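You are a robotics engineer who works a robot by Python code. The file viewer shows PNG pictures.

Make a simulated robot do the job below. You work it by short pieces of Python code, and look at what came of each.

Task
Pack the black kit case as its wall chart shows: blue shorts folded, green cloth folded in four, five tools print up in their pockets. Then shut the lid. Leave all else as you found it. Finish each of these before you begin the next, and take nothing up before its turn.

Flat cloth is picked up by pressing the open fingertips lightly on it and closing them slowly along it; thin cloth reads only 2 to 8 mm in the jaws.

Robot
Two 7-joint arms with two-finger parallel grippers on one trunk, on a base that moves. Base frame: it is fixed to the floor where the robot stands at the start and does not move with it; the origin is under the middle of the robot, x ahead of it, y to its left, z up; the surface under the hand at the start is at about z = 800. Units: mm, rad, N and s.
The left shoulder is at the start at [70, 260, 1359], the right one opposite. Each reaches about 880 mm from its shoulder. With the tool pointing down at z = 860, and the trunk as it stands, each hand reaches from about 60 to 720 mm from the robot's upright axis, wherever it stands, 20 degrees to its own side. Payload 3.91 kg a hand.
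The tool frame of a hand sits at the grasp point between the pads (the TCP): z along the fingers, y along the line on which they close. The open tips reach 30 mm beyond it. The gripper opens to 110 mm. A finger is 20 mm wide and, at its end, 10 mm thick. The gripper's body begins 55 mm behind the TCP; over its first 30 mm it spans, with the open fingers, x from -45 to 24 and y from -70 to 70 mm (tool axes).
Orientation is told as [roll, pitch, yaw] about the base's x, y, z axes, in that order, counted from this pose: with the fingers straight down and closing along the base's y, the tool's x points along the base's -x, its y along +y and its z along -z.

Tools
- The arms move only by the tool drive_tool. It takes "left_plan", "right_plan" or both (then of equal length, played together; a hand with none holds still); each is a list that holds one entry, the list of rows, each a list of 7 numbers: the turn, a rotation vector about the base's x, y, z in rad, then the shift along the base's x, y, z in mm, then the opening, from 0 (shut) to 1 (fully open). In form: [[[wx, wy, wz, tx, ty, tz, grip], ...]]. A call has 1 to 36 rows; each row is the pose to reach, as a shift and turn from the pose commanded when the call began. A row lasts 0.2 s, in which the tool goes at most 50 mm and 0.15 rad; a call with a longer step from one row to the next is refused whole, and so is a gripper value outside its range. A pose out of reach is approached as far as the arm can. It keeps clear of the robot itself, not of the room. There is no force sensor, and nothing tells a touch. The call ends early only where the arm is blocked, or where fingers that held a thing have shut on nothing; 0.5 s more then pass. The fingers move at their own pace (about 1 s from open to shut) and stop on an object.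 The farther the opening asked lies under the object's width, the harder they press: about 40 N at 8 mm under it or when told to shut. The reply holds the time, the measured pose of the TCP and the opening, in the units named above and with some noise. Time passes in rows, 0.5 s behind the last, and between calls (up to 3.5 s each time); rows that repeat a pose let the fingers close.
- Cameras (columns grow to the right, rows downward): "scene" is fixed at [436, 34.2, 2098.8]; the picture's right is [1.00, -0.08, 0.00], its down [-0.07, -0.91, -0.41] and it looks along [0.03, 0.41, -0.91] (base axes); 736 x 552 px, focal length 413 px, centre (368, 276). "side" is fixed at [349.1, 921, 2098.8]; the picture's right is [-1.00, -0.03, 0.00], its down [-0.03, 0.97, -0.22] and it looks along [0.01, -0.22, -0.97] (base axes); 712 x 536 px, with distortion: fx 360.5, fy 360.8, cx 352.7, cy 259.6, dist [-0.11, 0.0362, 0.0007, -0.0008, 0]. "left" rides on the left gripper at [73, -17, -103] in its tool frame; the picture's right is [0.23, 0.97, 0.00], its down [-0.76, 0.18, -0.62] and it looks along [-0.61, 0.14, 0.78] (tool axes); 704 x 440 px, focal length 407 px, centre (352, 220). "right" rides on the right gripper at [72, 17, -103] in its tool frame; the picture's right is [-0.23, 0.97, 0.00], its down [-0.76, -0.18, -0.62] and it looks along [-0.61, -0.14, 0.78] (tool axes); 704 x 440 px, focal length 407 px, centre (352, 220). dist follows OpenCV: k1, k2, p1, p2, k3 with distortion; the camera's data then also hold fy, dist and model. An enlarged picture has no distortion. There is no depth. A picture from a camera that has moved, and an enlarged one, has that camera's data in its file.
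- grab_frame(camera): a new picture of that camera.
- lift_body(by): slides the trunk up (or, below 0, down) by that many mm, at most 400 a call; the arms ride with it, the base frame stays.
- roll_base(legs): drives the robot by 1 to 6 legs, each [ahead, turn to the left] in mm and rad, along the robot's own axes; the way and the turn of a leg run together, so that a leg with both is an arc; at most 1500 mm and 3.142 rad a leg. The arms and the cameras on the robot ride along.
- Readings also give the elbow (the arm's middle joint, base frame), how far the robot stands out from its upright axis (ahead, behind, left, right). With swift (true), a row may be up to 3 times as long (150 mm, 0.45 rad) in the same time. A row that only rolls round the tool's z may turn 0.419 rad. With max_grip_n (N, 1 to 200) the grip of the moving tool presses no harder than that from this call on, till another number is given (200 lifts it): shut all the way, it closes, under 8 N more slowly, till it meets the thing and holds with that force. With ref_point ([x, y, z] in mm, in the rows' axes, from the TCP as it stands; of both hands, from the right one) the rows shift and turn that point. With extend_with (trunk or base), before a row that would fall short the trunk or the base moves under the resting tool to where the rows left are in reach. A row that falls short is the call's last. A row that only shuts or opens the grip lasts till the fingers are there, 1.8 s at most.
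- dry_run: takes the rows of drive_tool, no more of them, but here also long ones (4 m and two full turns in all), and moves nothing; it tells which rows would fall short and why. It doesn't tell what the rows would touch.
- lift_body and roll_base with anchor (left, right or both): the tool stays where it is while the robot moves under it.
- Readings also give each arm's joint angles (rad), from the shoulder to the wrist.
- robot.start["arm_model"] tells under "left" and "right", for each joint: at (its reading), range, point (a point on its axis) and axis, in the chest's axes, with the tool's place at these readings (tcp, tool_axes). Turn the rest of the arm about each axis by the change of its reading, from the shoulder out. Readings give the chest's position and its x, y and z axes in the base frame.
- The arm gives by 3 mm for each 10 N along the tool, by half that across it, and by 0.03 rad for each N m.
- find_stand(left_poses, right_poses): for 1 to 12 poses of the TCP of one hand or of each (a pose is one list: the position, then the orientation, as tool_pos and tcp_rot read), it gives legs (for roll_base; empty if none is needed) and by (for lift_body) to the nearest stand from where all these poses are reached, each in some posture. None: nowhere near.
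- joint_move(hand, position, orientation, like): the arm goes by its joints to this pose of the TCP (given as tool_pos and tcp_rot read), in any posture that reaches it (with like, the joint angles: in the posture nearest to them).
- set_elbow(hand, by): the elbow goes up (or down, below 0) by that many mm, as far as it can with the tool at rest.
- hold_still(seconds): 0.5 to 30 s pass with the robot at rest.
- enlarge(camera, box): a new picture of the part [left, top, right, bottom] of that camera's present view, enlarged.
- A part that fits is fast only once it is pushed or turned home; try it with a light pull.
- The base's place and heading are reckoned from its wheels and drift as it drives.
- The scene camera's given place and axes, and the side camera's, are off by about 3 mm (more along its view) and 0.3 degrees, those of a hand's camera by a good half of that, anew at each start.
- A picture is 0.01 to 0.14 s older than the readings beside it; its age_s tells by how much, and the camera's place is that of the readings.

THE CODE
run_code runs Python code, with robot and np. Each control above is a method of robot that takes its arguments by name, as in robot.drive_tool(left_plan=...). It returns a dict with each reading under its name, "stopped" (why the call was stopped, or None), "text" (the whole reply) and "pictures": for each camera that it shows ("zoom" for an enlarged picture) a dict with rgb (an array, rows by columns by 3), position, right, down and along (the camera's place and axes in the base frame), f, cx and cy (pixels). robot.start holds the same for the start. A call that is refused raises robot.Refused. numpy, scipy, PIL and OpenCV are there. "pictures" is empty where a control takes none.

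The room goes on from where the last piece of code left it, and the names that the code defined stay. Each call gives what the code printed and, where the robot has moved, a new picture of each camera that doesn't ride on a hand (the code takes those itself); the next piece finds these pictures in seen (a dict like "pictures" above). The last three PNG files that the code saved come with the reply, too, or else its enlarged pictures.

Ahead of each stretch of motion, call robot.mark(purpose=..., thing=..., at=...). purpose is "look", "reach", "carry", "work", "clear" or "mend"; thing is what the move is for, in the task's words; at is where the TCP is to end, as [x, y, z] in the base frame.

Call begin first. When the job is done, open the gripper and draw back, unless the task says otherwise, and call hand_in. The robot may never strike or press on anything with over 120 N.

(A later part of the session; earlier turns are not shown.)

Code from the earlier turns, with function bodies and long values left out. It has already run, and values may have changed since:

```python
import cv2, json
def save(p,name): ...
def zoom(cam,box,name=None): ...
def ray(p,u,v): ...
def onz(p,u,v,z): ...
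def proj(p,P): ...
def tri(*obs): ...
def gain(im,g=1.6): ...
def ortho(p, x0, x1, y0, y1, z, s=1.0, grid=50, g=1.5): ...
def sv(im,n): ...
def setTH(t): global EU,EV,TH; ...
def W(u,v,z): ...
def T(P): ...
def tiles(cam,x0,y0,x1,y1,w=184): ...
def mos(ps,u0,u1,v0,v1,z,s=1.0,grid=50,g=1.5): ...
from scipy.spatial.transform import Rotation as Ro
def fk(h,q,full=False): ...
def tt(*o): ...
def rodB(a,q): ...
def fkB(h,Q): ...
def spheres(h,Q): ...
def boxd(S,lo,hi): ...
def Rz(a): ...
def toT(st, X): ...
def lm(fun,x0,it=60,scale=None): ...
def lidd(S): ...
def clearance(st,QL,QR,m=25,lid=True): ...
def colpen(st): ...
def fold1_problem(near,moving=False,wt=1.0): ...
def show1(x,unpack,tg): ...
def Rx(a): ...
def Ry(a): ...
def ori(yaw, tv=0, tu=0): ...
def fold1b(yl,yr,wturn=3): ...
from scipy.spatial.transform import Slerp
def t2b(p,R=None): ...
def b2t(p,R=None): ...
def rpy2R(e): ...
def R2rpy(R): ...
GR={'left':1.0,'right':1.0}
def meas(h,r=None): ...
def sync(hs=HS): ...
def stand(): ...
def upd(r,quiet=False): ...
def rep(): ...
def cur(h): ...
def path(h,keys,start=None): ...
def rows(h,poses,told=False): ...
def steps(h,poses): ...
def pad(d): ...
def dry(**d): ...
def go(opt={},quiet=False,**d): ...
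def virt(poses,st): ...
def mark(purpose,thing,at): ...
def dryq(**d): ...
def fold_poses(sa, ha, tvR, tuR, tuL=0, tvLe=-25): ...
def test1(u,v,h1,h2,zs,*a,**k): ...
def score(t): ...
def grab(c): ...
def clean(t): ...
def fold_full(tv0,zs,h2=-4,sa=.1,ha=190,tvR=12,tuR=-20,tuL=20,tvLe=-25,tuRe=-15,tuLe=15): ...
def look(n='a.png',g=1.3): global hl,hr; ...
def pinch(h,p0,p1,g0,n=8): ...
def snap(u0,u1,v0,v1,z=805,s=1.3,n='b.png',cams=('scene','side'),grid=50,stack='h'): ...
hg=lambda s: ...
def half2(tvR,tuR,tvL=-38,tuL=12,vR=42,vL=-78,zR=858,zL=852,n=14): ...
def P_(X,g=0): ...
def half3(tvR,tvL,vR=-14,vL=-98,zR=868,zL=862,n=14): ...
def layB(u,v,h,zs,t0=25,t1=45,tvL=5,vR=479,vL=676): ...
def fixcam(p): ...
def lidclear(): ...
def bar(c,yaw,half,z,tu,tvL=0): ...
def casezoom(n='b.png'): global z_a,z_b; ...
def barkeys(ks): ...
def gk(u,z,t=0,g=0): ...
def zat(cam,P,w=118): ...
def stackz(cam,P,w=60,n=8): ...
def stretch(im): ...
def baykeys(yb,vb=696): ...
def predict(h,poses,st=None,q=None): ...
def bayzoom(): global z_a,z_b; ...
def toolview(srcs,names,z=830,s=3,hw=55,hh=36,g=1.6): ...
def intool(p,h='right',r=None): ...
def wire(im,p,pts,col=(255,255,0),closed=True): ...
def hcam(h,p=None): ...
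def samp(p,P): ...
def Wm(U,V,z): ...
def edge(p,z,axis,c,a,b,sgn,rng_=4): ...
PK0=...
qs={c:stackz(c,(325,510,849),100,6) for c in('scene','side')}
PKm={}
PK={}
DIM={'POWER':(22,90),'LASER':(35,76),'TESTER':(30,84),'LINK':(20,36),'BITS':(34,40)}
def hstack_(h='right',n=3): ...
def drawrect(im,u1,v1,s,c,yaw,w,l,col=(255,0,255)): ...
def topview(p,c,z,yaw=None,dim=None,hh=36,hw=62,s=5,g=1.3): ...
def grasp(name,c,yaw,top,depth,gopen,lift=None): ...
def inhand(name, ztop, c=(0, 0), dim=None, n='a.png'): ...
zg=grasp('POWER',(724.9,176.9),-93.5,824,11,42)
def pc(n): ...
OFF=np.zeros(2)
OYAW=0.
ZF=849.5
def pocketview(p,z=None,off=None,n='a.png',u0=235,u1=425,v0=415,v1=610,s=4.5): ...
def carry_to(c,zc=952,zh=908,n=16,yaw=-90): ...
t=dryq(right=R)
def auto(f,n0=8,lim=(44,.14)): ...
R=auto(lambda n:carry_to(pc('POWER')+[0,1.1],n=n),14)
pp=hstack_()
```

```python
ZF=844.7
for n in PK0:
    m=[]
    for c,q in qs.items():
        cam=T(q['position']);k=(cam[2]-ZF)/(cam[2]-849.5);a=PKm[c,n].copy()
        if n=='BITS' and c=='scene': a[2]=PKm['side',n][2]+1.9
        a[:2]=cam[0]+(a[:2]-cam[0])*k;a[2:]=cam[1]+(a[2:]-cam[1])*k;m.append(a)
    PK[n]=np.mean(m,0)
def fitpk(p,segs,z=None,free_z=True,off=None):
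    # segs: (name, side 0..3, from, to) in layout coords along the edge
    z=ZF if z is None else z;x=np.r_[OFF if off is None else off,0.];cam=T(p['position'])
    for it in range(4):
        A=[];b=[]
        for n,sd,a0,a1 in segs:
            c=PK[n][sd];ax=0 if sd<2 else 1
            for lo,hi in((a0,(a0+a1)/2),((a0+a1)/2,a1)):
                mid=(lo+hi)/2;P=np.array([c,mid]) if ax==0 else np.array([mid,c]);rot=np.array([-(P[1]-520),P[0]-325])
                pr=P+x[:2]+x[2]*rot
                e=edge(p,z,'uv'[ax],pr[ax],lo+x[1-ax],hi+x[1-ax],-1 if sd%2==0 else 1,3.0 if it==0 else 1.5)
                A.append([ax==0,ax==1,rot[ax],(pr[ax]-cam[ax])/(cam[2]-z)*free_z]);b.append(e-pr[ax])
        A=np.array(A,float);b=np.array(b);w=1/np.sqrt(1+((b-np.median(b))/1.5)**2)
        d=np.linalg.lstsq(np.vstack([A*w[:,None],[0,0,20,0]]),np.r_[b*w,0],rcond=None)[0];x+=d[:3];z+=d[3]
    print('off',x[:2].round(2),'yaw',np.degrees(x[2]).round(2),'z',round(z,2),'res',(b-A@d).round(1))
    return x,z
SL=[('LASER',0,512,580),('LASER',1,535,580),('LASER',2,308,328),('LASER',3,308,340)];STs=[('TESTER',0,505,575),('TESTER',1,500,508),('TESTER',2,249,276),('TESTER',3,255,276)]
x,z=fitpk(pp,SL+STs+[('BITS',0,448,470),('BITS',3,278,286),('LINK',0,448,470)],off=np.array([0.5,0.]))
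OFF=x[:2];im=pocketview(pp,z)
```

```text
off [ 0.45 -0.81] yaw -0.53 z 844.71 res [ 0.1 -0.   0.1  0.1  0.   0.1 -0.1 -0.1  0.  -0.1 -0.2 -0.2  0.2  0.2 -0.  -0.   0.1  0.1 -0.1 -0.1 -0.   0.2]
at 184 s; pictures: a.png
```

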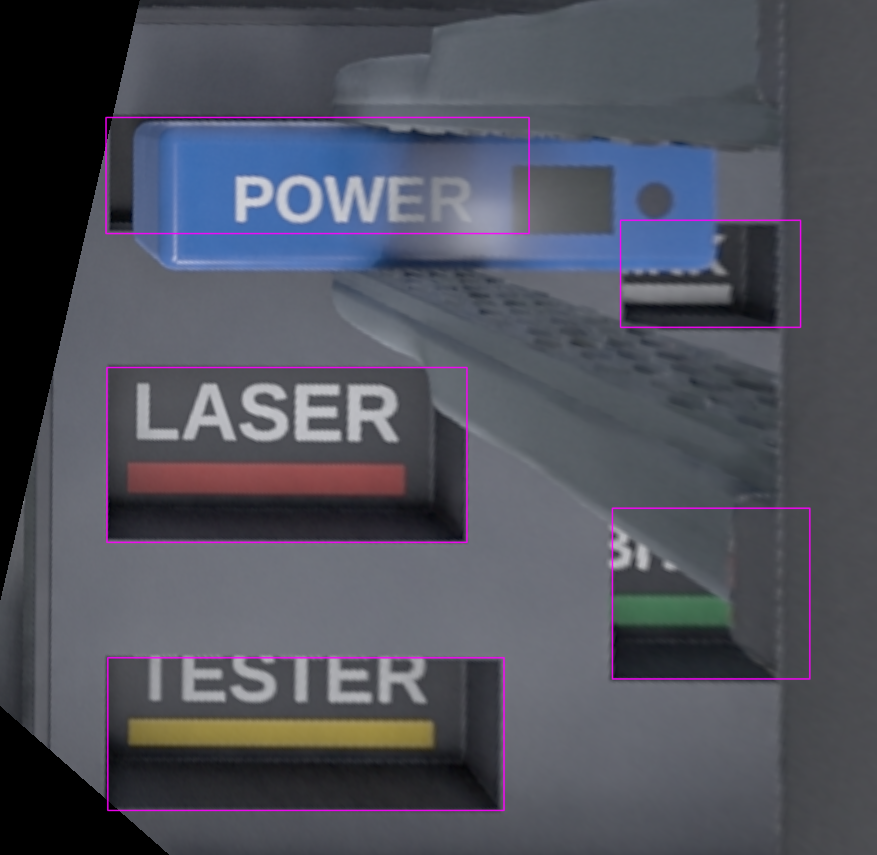

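```python
FIT=x.copy();ZF=z
def target(n,inx=0,iny=0,inyaw=0,x=None,base=-90):
    x=FIT if x is None else x;P=pc(n);P=P+x[:2]+x[2]*np.array([-(P[1]-520),P[0]-325])
    Rg=ori(base+np.degrees(x[2])-inyaw);return P-(Rg@np.array([inx,iny,0]))[:2],Rg
def errs():
    p,R_=b2t(*meas('right'));pc_,Rc=cur('right');return p-pc_,Ro.from_matrix(R_@Rc.T).as_rotvec()
def insert(c,Rg,zend,zrim):
    e,w=errs();print('bias',e.round(2),w.round(4));Rc=Ro.from_rotvec(-w*.7).as_matrix()@Rg;c=np.array(c)-e[:2]*.8;g=GR['right']*110
    go(right=path('right',[(3,(*c,zrim+3-e[2]),Rc,g),(4,(*c,zrim+1.5-e[2])),(8,(*c,zend-e[2]))]))
    e2,w2=errs();print('now',e2.round(2),w2.round(4),'z',b2t(meas('right')[0])[2].round(1));return e2[2]-e[2]
c,Rg=target('POWER',-1.1,0.1,-0.3);print(c)
d=insert(c,Rg,876.3,887);pp=hstack_();pocketview(pp);sv(gain(pp['rgb'],1.3),'b.png')
```

```text
[386.1990959  540.09380116]
bias [ 0.12  0.33 -1.2 ] [ 0.002  -0.002   0.0028]
left at [ 140.3  695.1 1045. ] err [0.3 0.1 0. ] rot err 0.005 open 50.6 q [ 1.84  0.77 -2.05  2.44 -1.24 -0.09 -1.31]
right at [387.2 540.4 876.8] err [ 1.1  0.6 -0.7] rot err 0.004 open 23.1 q [ 1.37 -0.07 -1.98  1.47 -1.16 -0.16 -0.86]
stand [ 55.9 240.4] 41.8 1326.3 t 186.3
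now [ 1.1   0.61 -0.7 ] [ 0.0014 -0.0034 -0.0023] z 876.8
at 186 s; pictures: scene, side, a.png, b.png
```

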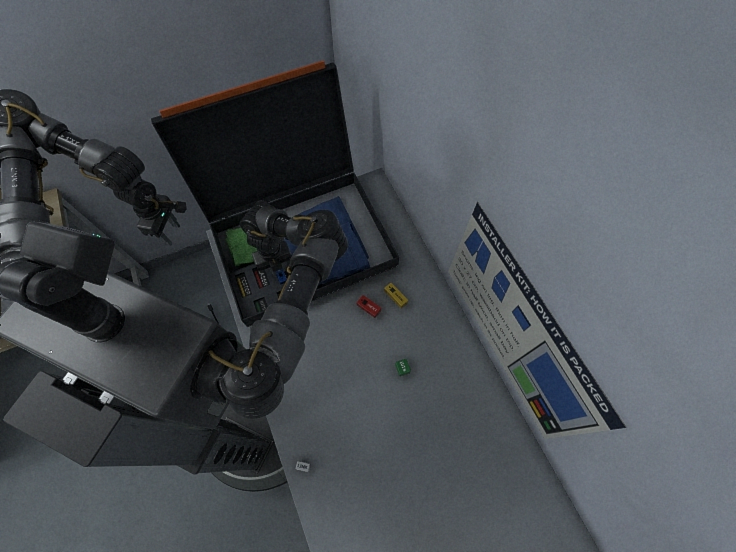

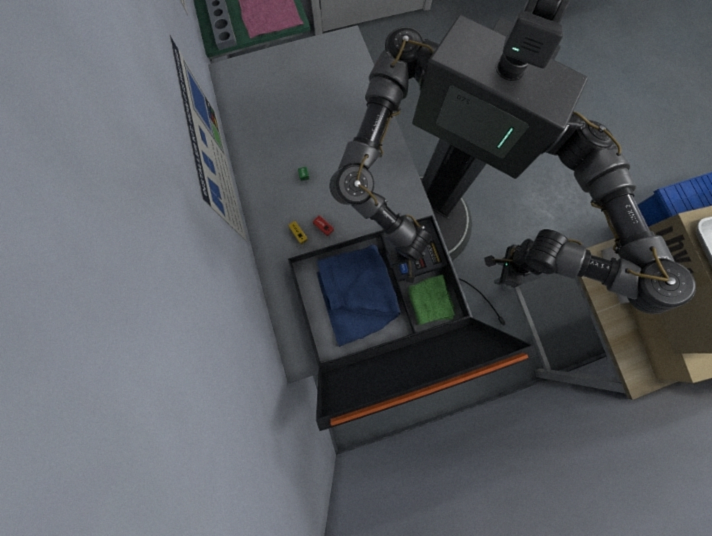

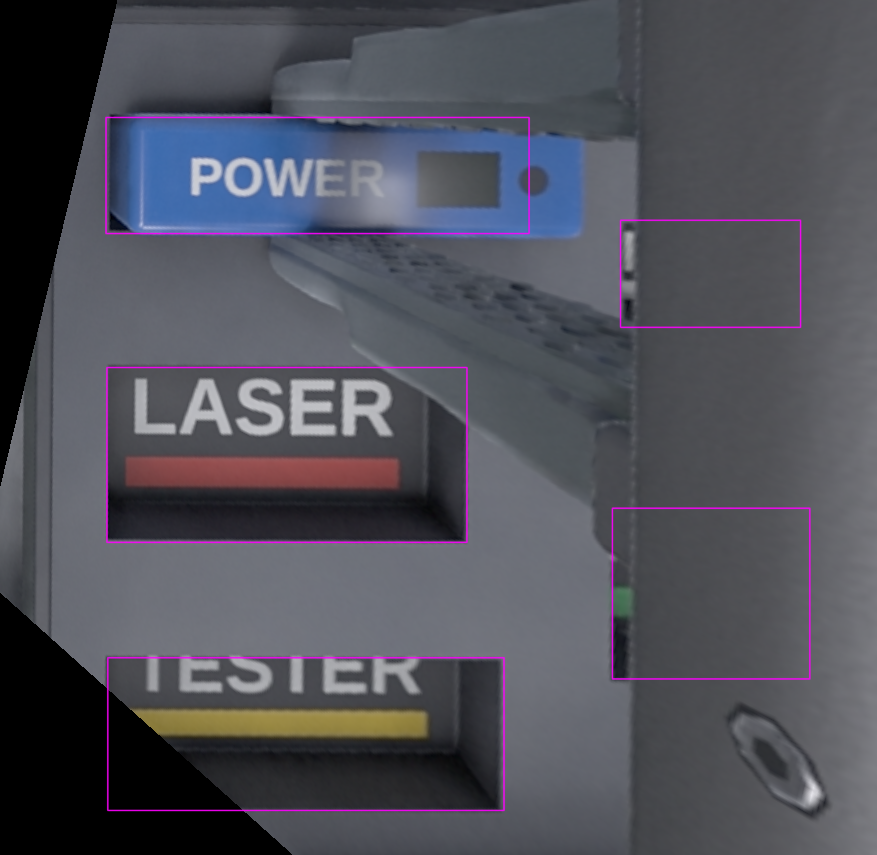

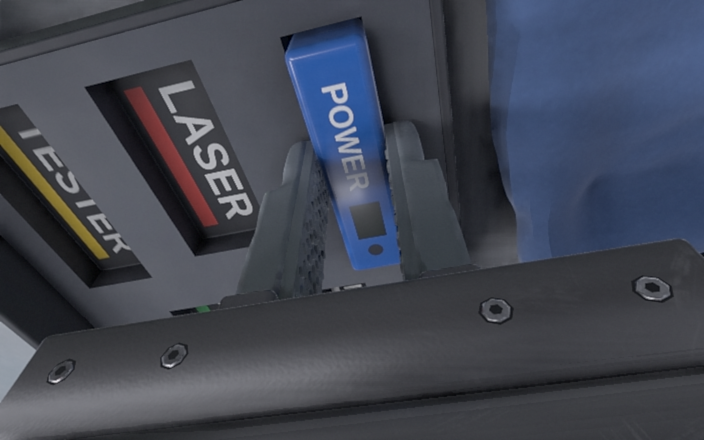

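```python
def release_and_go(name,gopen,c,yaw,zh,g2,zc=945):
    p0,R0=cur('right');mark('clear',name+' tool',p0+[0,0,45])
    go(right=[(p0,R0,gopen)],quiet=True)
    c=np.array(c,float);d=c-p0[:2];Rm=Slerp([0,1],Ro.from_matrix([R0,ori(yaw)]))
    def f(n): return path('right',[(3,p0+[0,0,42],R0,gopen),(3+int(n*.22),(*(p0[:2]+d*.2),zc),Rm(.2).as_matrix(),g2),(3+int(n*.75),(*(p0[:2]+d*.9),zc-8),Rm(.85).as_matrix()),(3+n,(*c,zh),ori(yaw))])
    R=auto(f,9);t=dryq(right=R);print(clean(t),len(R));assert 'every row' in t
    return R
R=release_and_go('POWER',34,(706.5,324),-72.7,893,52)
mark('reach','TESTER tool',(709,316,846));go(right=R);pw=hstack_()
sv(np.hstack([topview(pw,(709,316),z,17.3,(31,84.5),hh=36,hw=56) for z in (828,832)]),'a.png');sv(gain(pw['rgb'],1.2),'b.png')
print('LASER tri',tt((pw,0,0),(pw,1,1)) if False else '')
```

```text
every row is in reach 18
left at [ 140.5  695.  1045.1] err [0.5 0.  0.1] rot err 0.005 open 50.6 q [ 1.85  0.78 -2.05  2.44 -1.24 -0.08 -1.3 ]
right at [707.6 324.  892.1] err [ 1.1  0.  -0.9] rot err 0.006 open 52.1 q [ 1.52  0.68 -2.14  1.44 -0.97  0.04 -1.94]
stand [ 55.9 240.4] 41.8 1324.6 t 191.0
LASER tri
at 191 s; pictures: scene, side, a.png, b.png
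```

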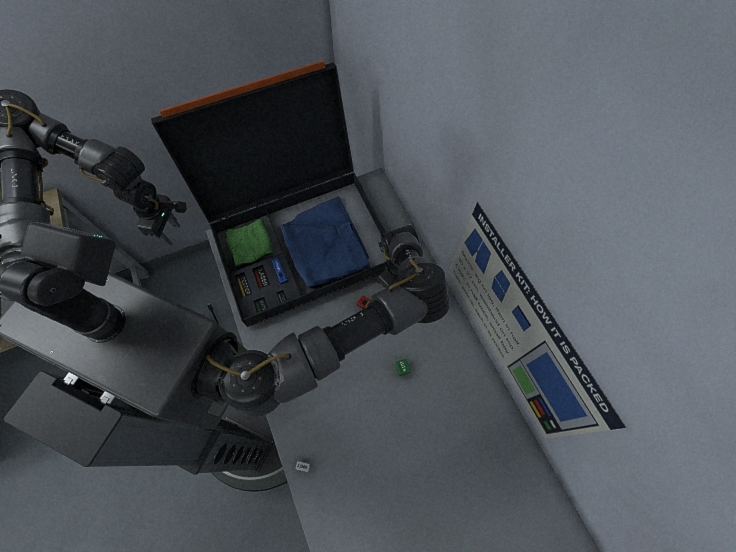

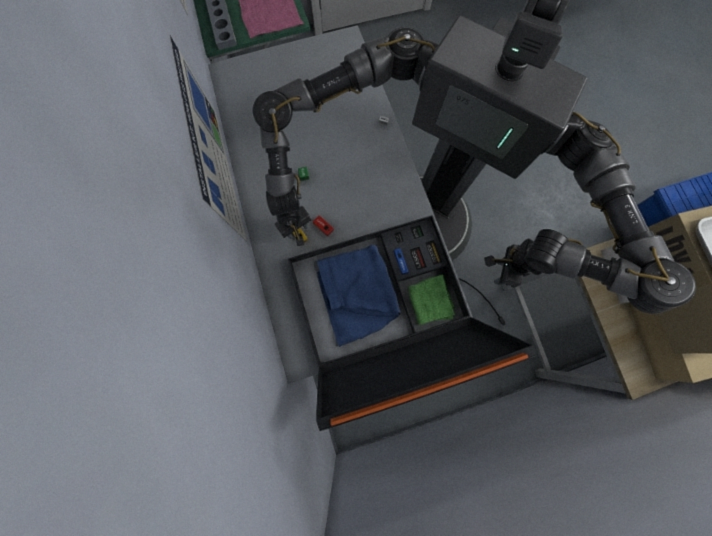

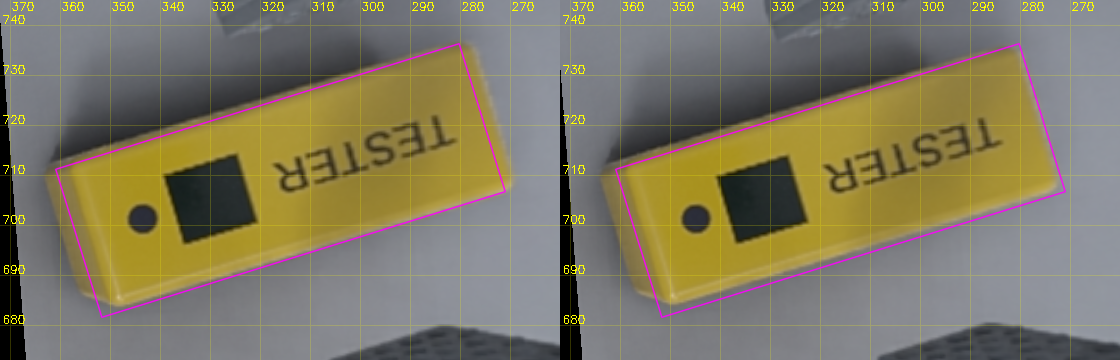

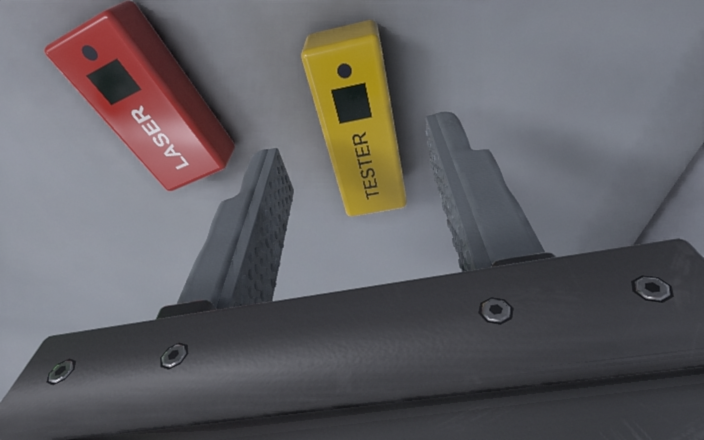

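```python
pwT=pw
zg=grasp('TESTER',(709.6,313.8),-72.9,828,13.5,50);ZG=b2t(meas('right')[0])[2]
R=path('right',[(4,(705,314,zg+58))]);mark('carry','TESTER tool',(262,542,877));go(right=R);print(ZG);inhand('TESTER',ZG-828,dim=(31,84))
```

```text
left at [ 140.4  694.9 1045.1] err [ 0.4 -0.1  0.1] rot err 0.005 open 50.6 q [ 1.85  0.78 -2.05  2.44 -1.24 -0.08 -1.3 ]
right at [711.  313.9 844.2] err [ 1.4  0.1 -0.3] rot err 0.005 open 31.1 q [ 1.41  0.65 -2.15  1.33 -0.89  0.03 -1.99]
stand [ 55.9 240.4] 41.8 1324.6 t 193.2
left at [ 140.5  694.8 1045.2] err [ 0.5 -0.2  0.2] rot err 0.005 open 50.6 q [ 1.85  0.78 -2.05  2.44 -1.24 -0.08 -1.3 ]
right at [706.4 314.4 902.1] err [ 1.4  0.4 -0.4] rot err 0.006 open 31.1 q [ 1.55  0.7  -2.16  1.49 -0.97  0.04 -1.92]
stand [ 55.9 240.4] 41.8 1323.9 t 194.5
844.2
at 195 s; pictures: scene, side, a.png
```

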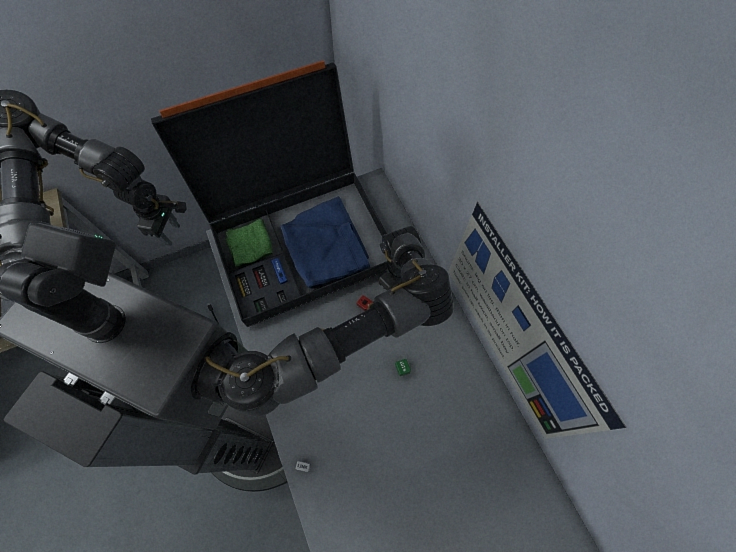

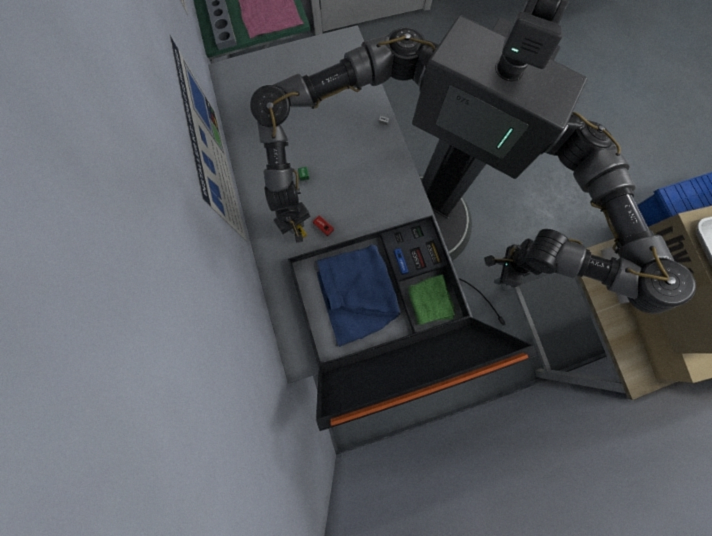

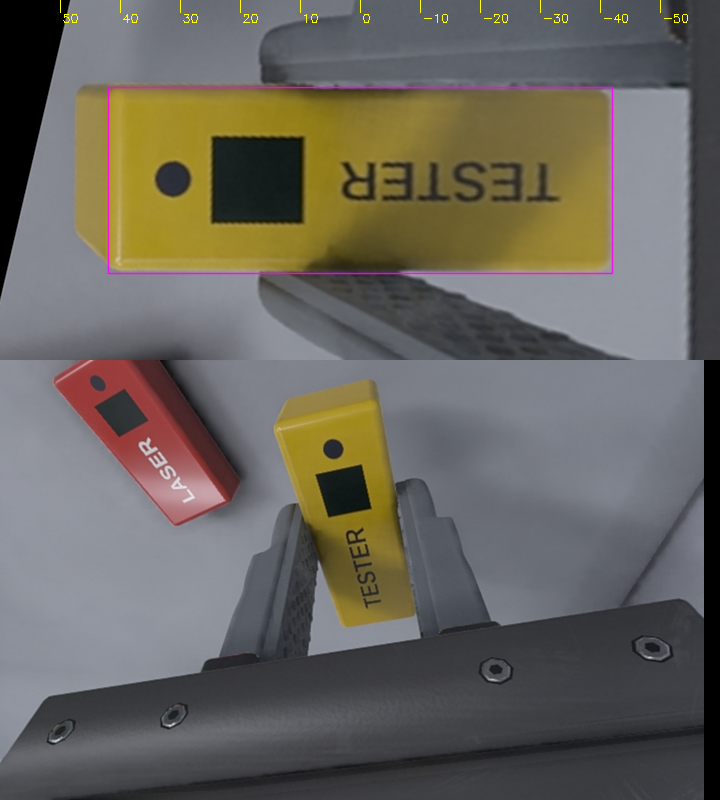

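```python
c,Rg=target('TESTER',-0.2,0,-0.1)
R=auto(lambda n:carry_to(c,zh=905,n=n,yaw=-90.4),14);t=dryq(right=R+[(np.array([*c,876]),Rg,0)]);print(clean(t),len(R))
if 'every row' in t:
    go(right=R);pp=hstack_();pocketview(pp,u0=215);sv(gain(pp['rgb'],1.3),'b.png')
```

```text
every row is in reach 22
left at [ 140.3  695.1 1045.1] err [0.3 0.1 0.1] rot err 0.005 open 50.6 q [ 1.85  0.78 -2.05  2.44 -1.24 -0.08 -1.3 ]
right at [263.1 543.1 904.1] err [ 0.9  0.2 -0.9] rot err 0.006 open 31.1 q [ 1.42 -0.31 -1.99  1.58 -1.2  -0.15 -0.52]
stand [ 55.9 240.4] 41.8 1324.3 t 199.6
at 200 s; pictures: scene, side, a.png, b.png
```

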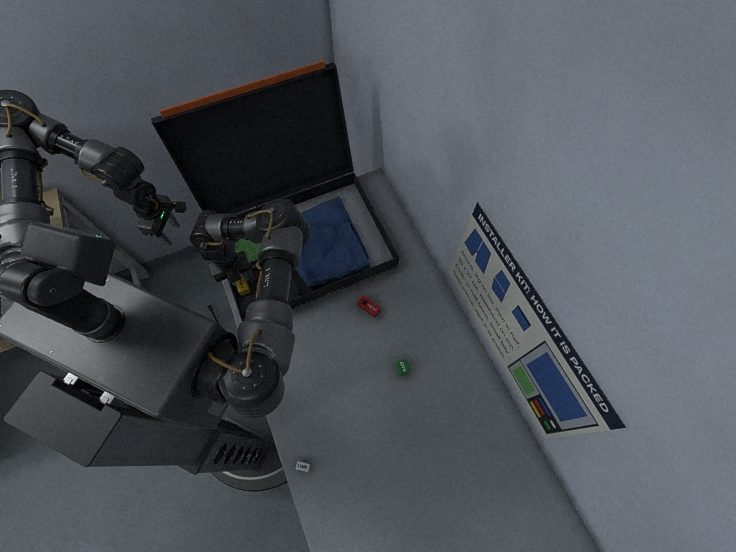

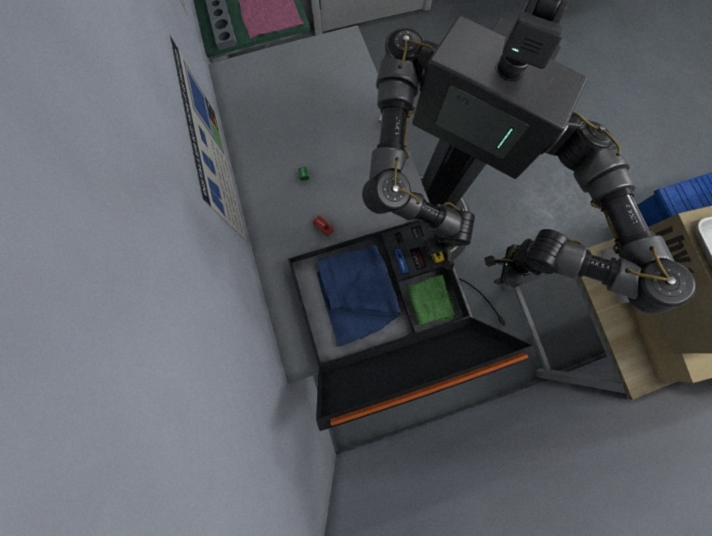

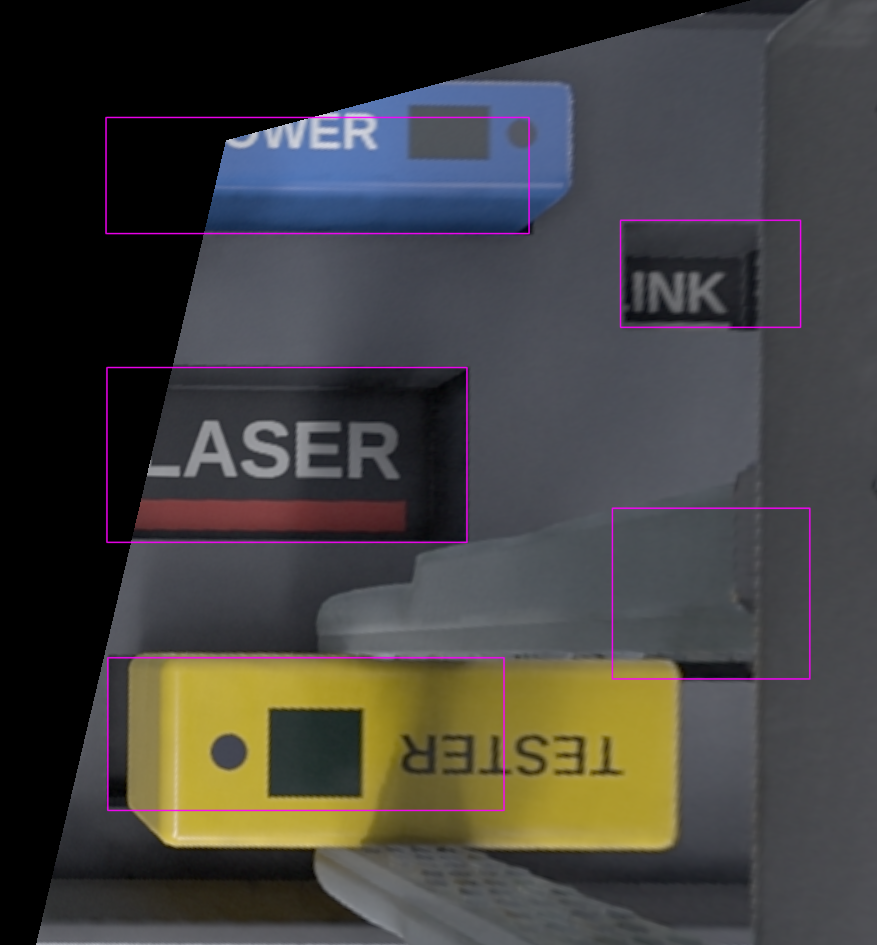

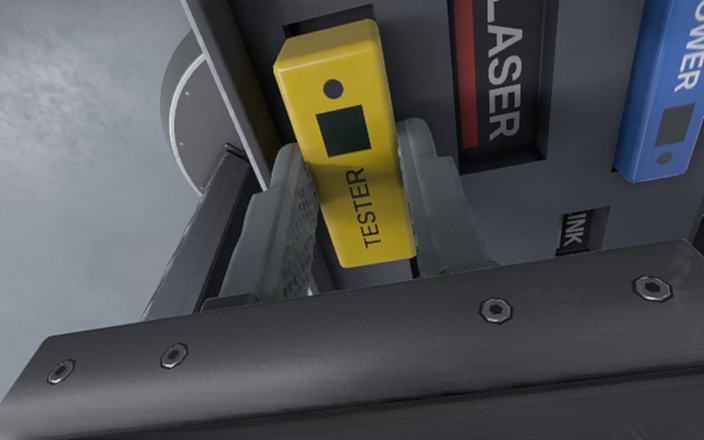

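```python
x,z=fitpk(pp,[('LASER',0,512,572),('LASER',1,512,565),('LASER',2,308,340),('TESTER',3,253,277),('LINK',3,355,366),('LINK',0,446,452),('BITS',0,446,456),('TESTER',0,582.5,585.5),('TESTER',1,582.5,585.5)],free_z=False)
xx=x if np.abs(x[:2]-FIT[:2]).max()<1.5 else FIT
c,Rg=target('TESTER',-0.2,0,-0.1,xx);print(c)
d=insert(c,Rg,877,889);pp=hstack_();pocketview(pp,u0=215);sv(gain(pp['rgb'],1.3),'b.png')
```

```text
off [ 0.68 -1.25] yaw -0.4 z 844.71 res [-0.1  0.  -0.1  0.   0.1  0.1  0.   0.  -0.1 -0.1 -0.4  1.1 -0.1 -0.1 -0.1  0.1  0.   0. ]
[262.36840468 542.34475534]
bias [ 0.94  0.17 -0.9 ] [ 0.002  -0.003   0.0048]
left at [ 140.4  695.1 1045.1] err [0.4 0.1 0.1] rot err 0.005 open 50.6 q [ 1.85  0.78 -2.05  2.44 -1.24 -0.08 -1.3 ]
right at [262.3 542.5 877.5] err [ 0.7  0.3 -0.4] rot err 0.006 open 31.1 q [ 1.37 -0.32 -2.03  1.52 -1.17 -0.18 -0.55]
stand [ 55.9 240.4] 41.8 1324.3 t 201.6
now [ 0.69  0.32 -0.4 ] [ 0.0014 -0.0051 -0.0026] z 877.5
at 202 s; pictures: scene, side, a.png, b.png
```

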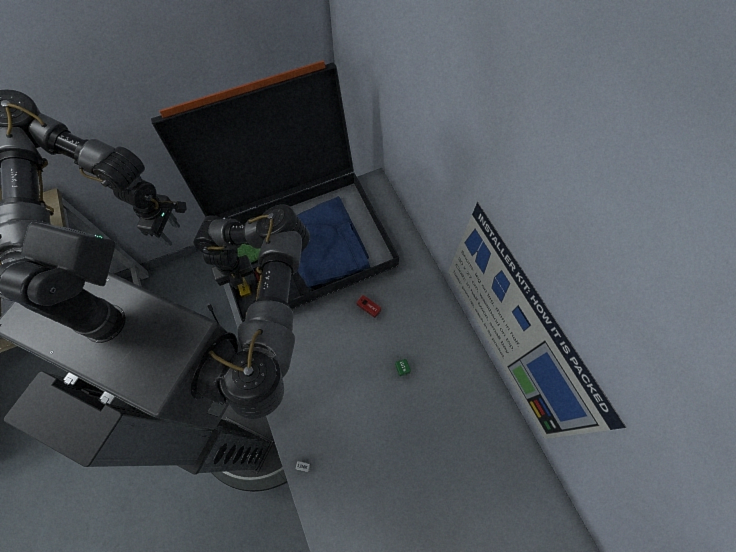

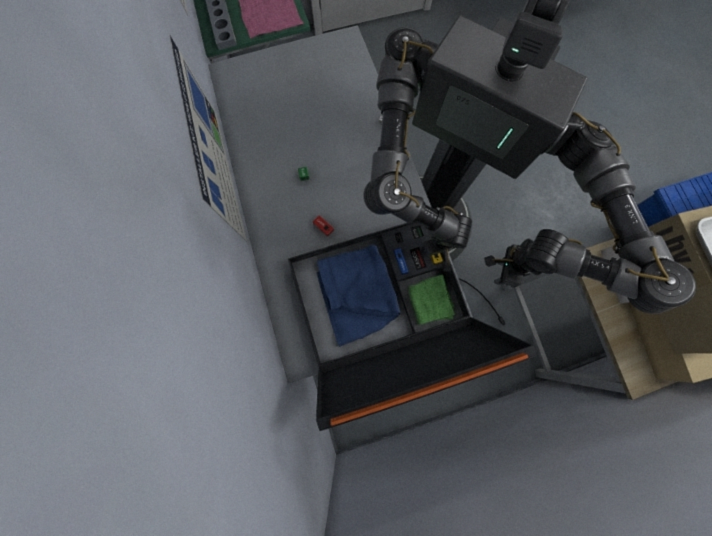

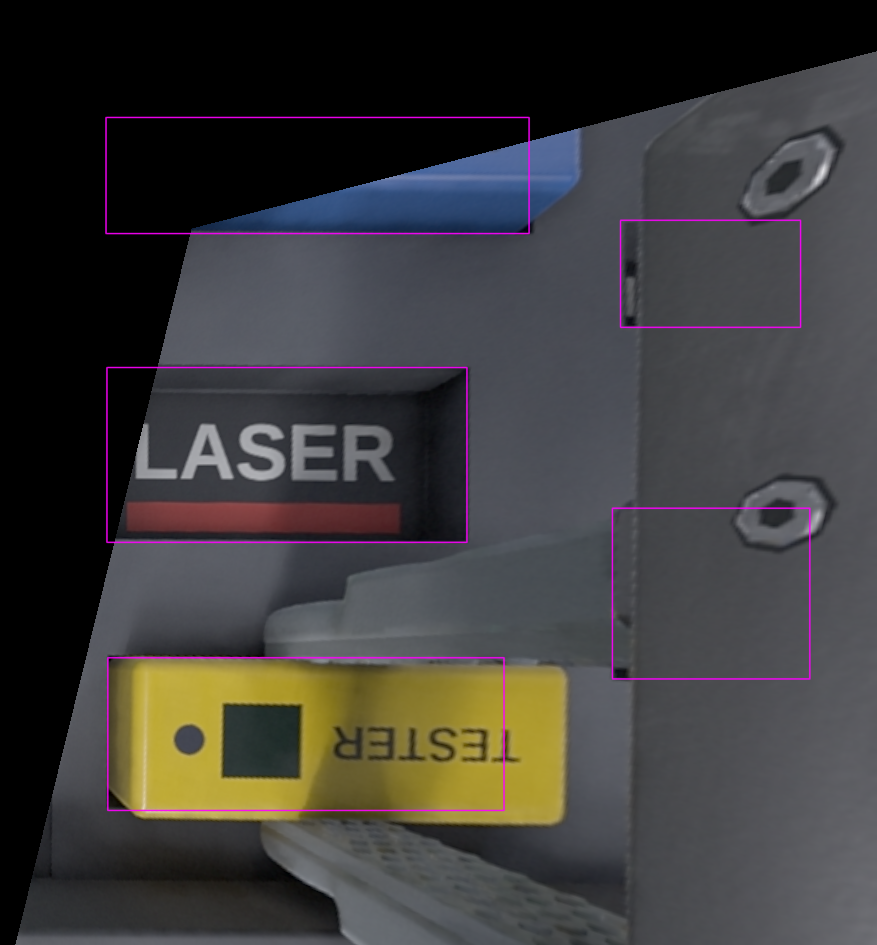

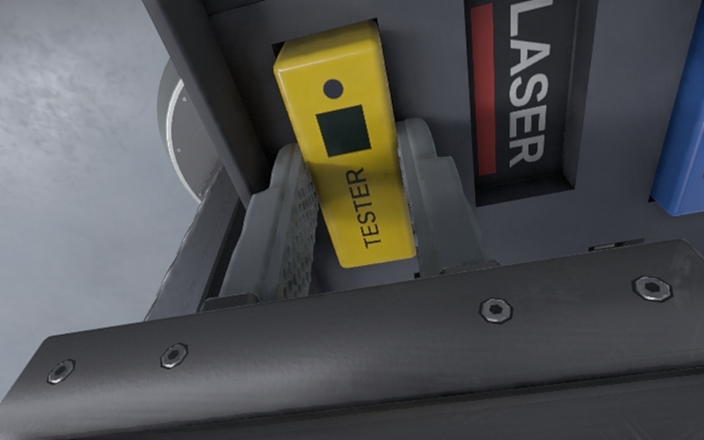

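```python
R=release_and_go('TESTER',38,(607.5,323),-63,888,56)
mark('reach','LASER tool',(611,316,843));go(right=R);pw=hstack_()
sv(np.vstack([np.hstack([topview(p,(612,315),z,27,(36,76),hh=38,hw=52) for z in (823,826)]) for p in (pw,pwT)]),'a.png');sv(gain(pw['rgb'],1.2),'b.png')
```

```text
every row is in reach 18
left at [ 140.4  695.2 1045. ] err [0.4 0.2 0. ] rot err 0.005 open 50.6 q [ 1.85  0.78 -2.05  2.44 -1.24 -0.08 -1.3 ]
right at [608.9 323.2 887.3] err [ 1.4  0.2 -0.7] rot err 0.003 open 56.1 q [ 1.52  0.67 -2.18  1.79 -0.95 -0.17 -1.8 ]
stand [ 55.9 240.4] 41.8 1322.8 t 206.2
at 206 s; pictures: scene, side, a.png, b.png
```

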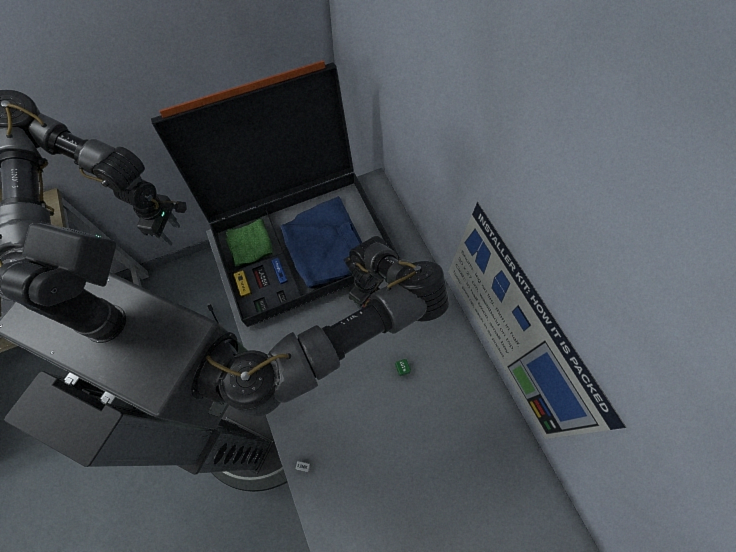

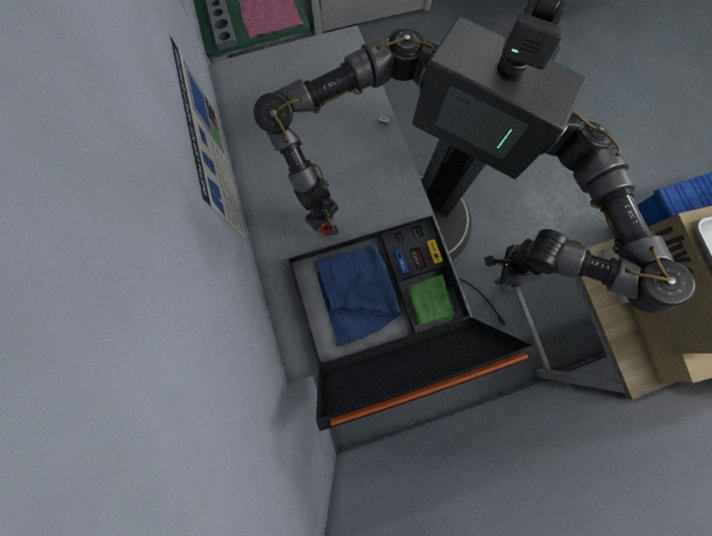

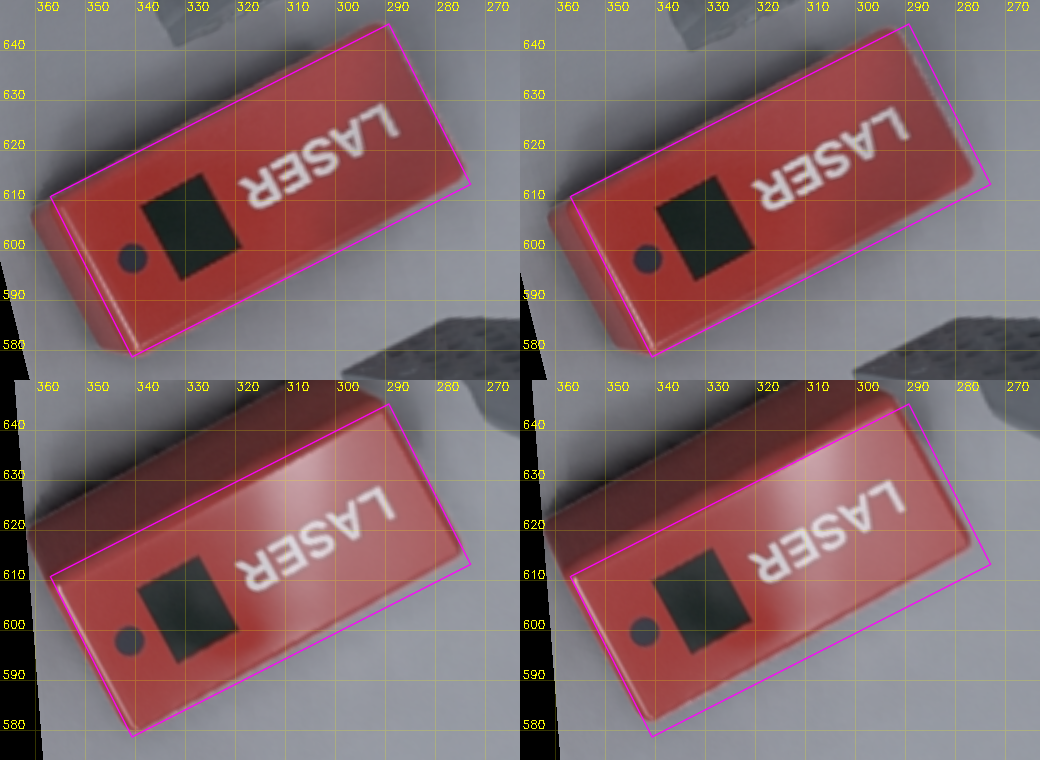

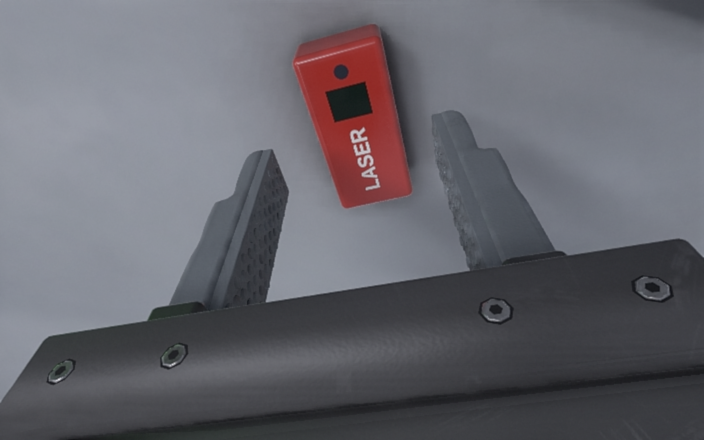

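```python
zg=grasp('LASER',(611.2,315.3),-62.7,823.5,10,54);ZG=b2t(meas('right')[0])[2]
R=path('right',[(4,(606,316,zg+58))]);mark('carry','LASER tool',(324,547,877));go(right=R);print(ZG);inhand('LASER',ZG-823.5,dim=(36,76))
```

```text
left at [ 140.4  694.9 1045.1] err [ 0.4 -0.1  0.1] rot err 0.005 open 50.6 q [ 1.85  0.78 -2.05  2.44 -1.24 -0.08 -1.3 ]
right at [612.2 315.5 842.8] err [ 1.   0.2 -0.7] rot err 0.004 open 35.9 q [ 1.4   0.67 -2.14  1.69 -0.91 -0.21 -1.9 ]
stand [ 55.9 240.4] 41.8 1324.2 t 208.0
left at [ 140.4  694.9 1045.1] err [ 0.4 -0.1  0.1] rot err 0.005 open 50.6 q [ 1.85  0.78 -2.05  2.44 -1.24 -0.08 -1.3 ]
right at [606.9 315.6 901. ] err [ 0.9 -0.4 -0.5] rot err 0.005 open 35.9 q [ 1.51  0.71 -2.1   1.84 -1.03 -0.19 -1.8 ]
stand [ 55.9 240.4] 41.8 1324.2 t 209.4
842.8
at 209 s; pictures: scene, side, a.png
```

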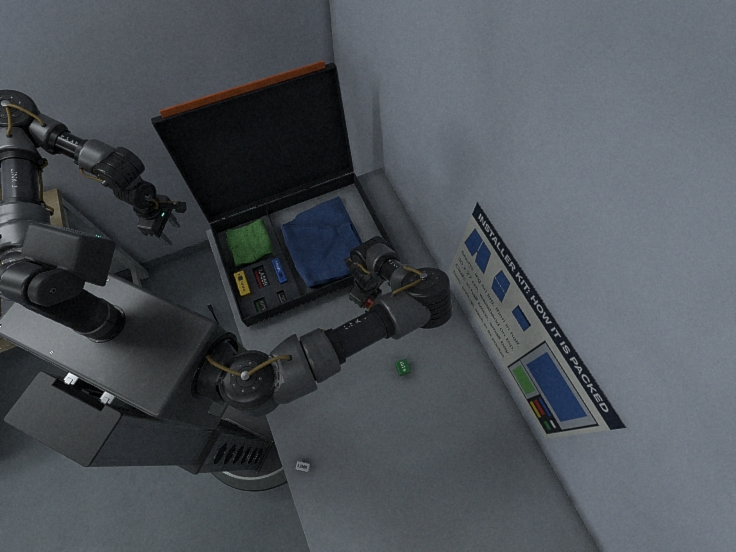

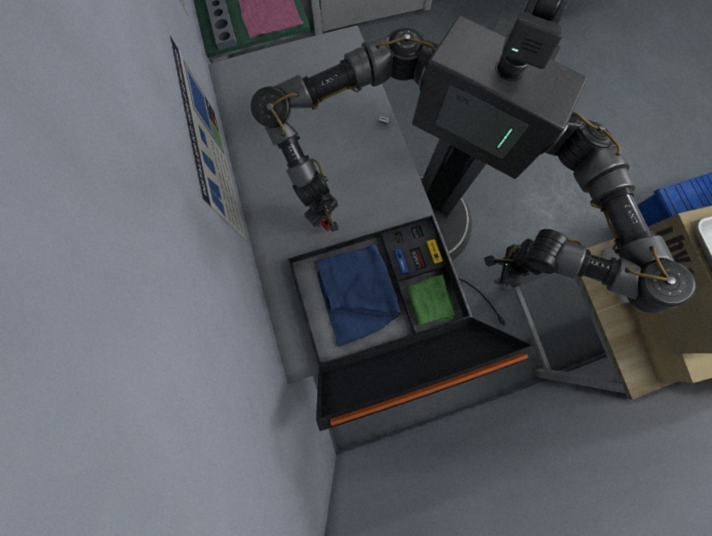

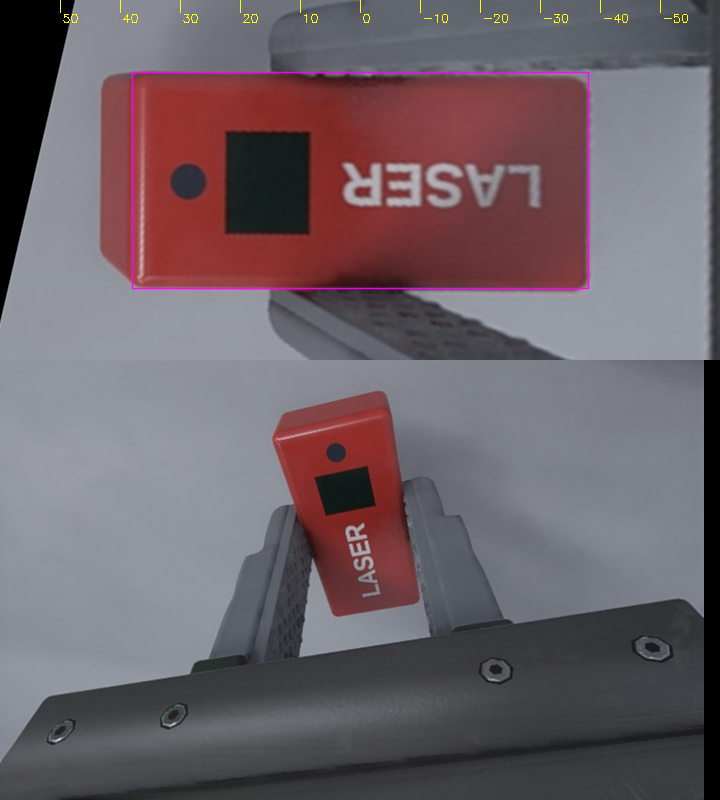

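```python
FIT=(FIT+xx)/2
c,Rg=target('LASER',-0.2,-0.4,-0.5)
R=auto(lambda n:carry_to(c,zh=908,n=n,yaw=-90.0),12);t=dryq(right=R+[(np.array([*c,876]),Rg,0)]);print(clean(t),len(R))
if 'every row' in t:
    go(right=R);pp=hstack_();pocketview(pp,u0=215);sv(gain(pp['rgb'],1.3),'b.png')
```

```text
every row is in reach 15
left at [ 140.3  695.2 1045. ] err [0.3 0.2 0. ] rot err 0.005 open 50.6 q [ 1.85  0.78 -2.05  2.44 -1.24 -0.08 -1.3 ]
right at [325.5 546.9 907.3] err [ 0.7  0.5 -0.7] rot err 0.005 open 35.9 q [ 1.44 -0.18 -1.97  1.56 -1.2  -0.13 -0.67]
stand [ 55.9 240.4] 41.8 1323.2 t 212.8
at 213 s; pictures: scene, side, a.png, b.png
```

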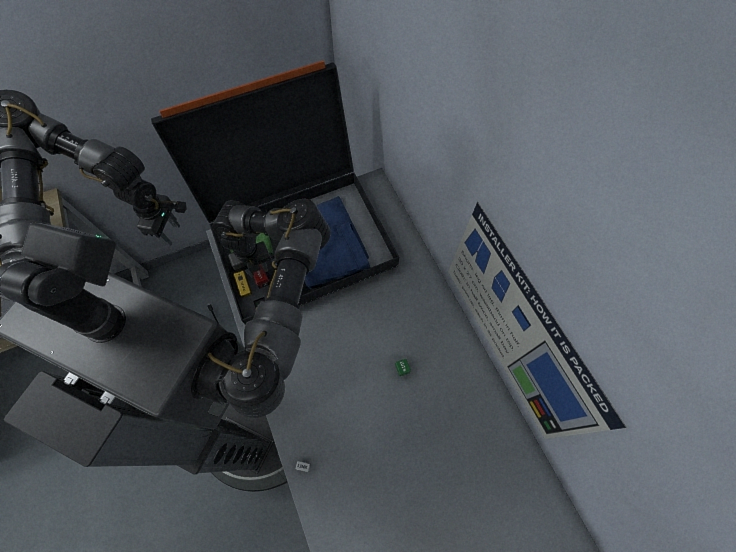

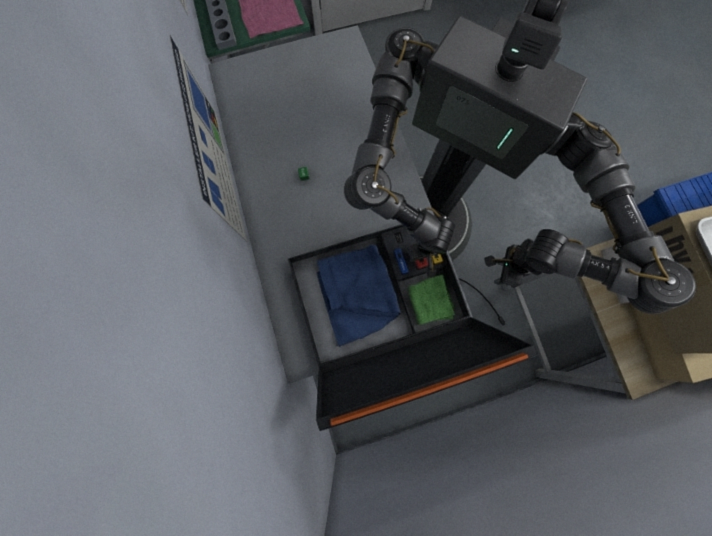

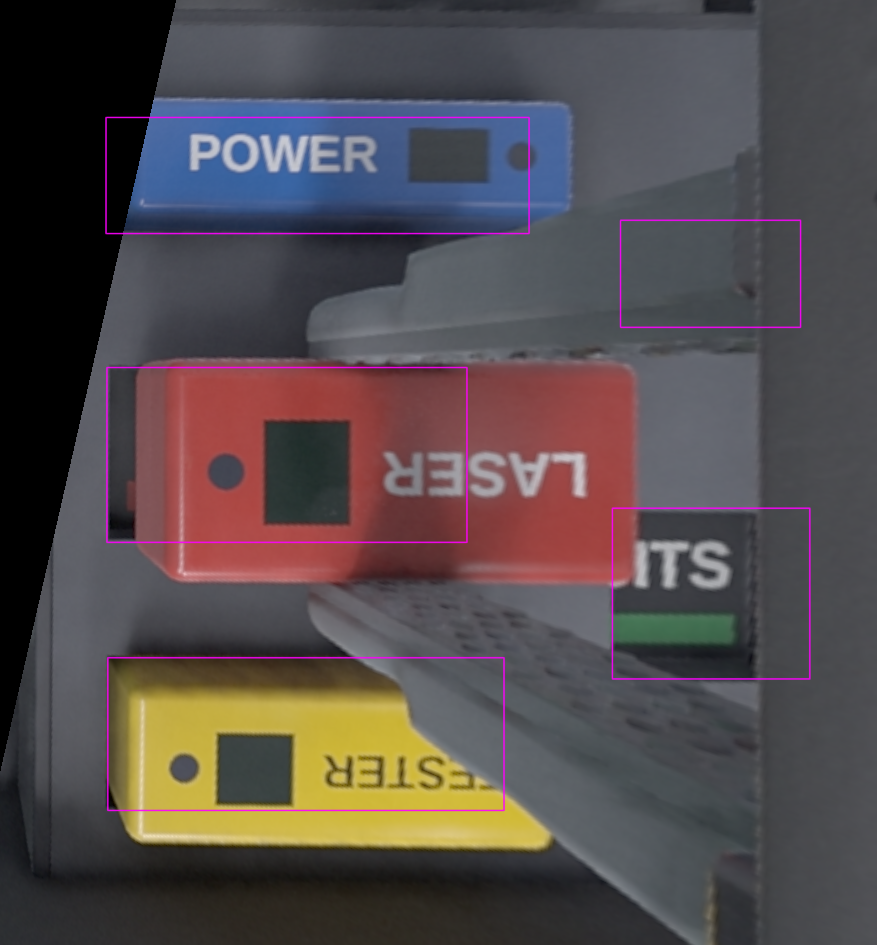

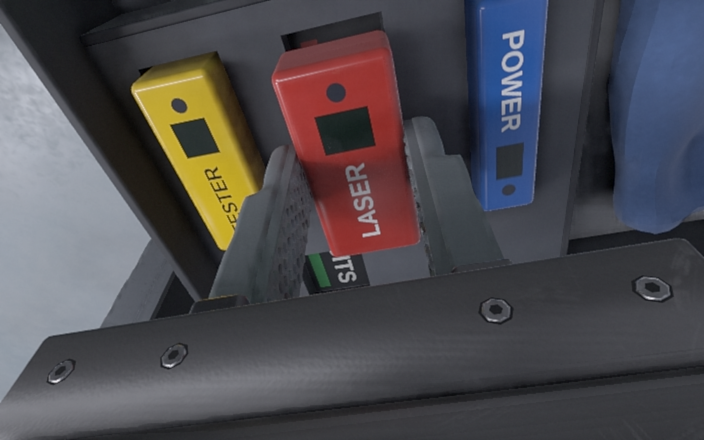

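```python
x,z=fitpk(pp,[('LASER',3,308,341),('LASER',0,582,585.5),('LASER',1,582,585.5),('BITS',1,446,466),('BITS',0,446,456),('BITS',3,284,294)],free_z=False,off=FIT[:2])
print(target('LASER',-0.2,-0.4,-0.5,x)[0],c)
c2=target('LASER',-0.2,-0.4,-0.5,x)[0]
if np.abs(c2-c).max()<1.2: c=(c+c2)/2
d=insert(c,Rg,876.3,888);pp=hstack_();sv(gain(pp['rgb'],1.3),'b.png')
```

```text
off [ 0.4  -1.05] yaw -0.55 z 844.71 res [-0.1 -0.1  0.1  0.  -0.2  0.  -0.1 -0.1  0.1  0.1  0.1  0.1]
[324.63305194 546.32264152] [324.75171529 546.34637799]
bias [ 0.71  0.5  -0.7 ] [-0.002  -0.      0.0048]
left at [ 140.4  695.1 1045. ] err [0.4 0.1 0. ] rot err 0.005 open 50.6 q [ 1.85  0.78 -2.05  2.44 -1.24 -0.08 -1.3 ]
right at [324.9 546.5 876.1] err [ 0.8  0.6 -0.9] rot err 0.004 open 35.9 q [ 1.38 -0.19 -2.01  1.49 -1.16 -0.16 -0.71]
stand [ 55.9 240.4] 41.8 1323.3 t 214.9
now [ 0.79  0.58 -0.9 ] [-0.0034  0.     -0.0015] z 876.1
at 215 s; pictures: scene, side, b.png
```

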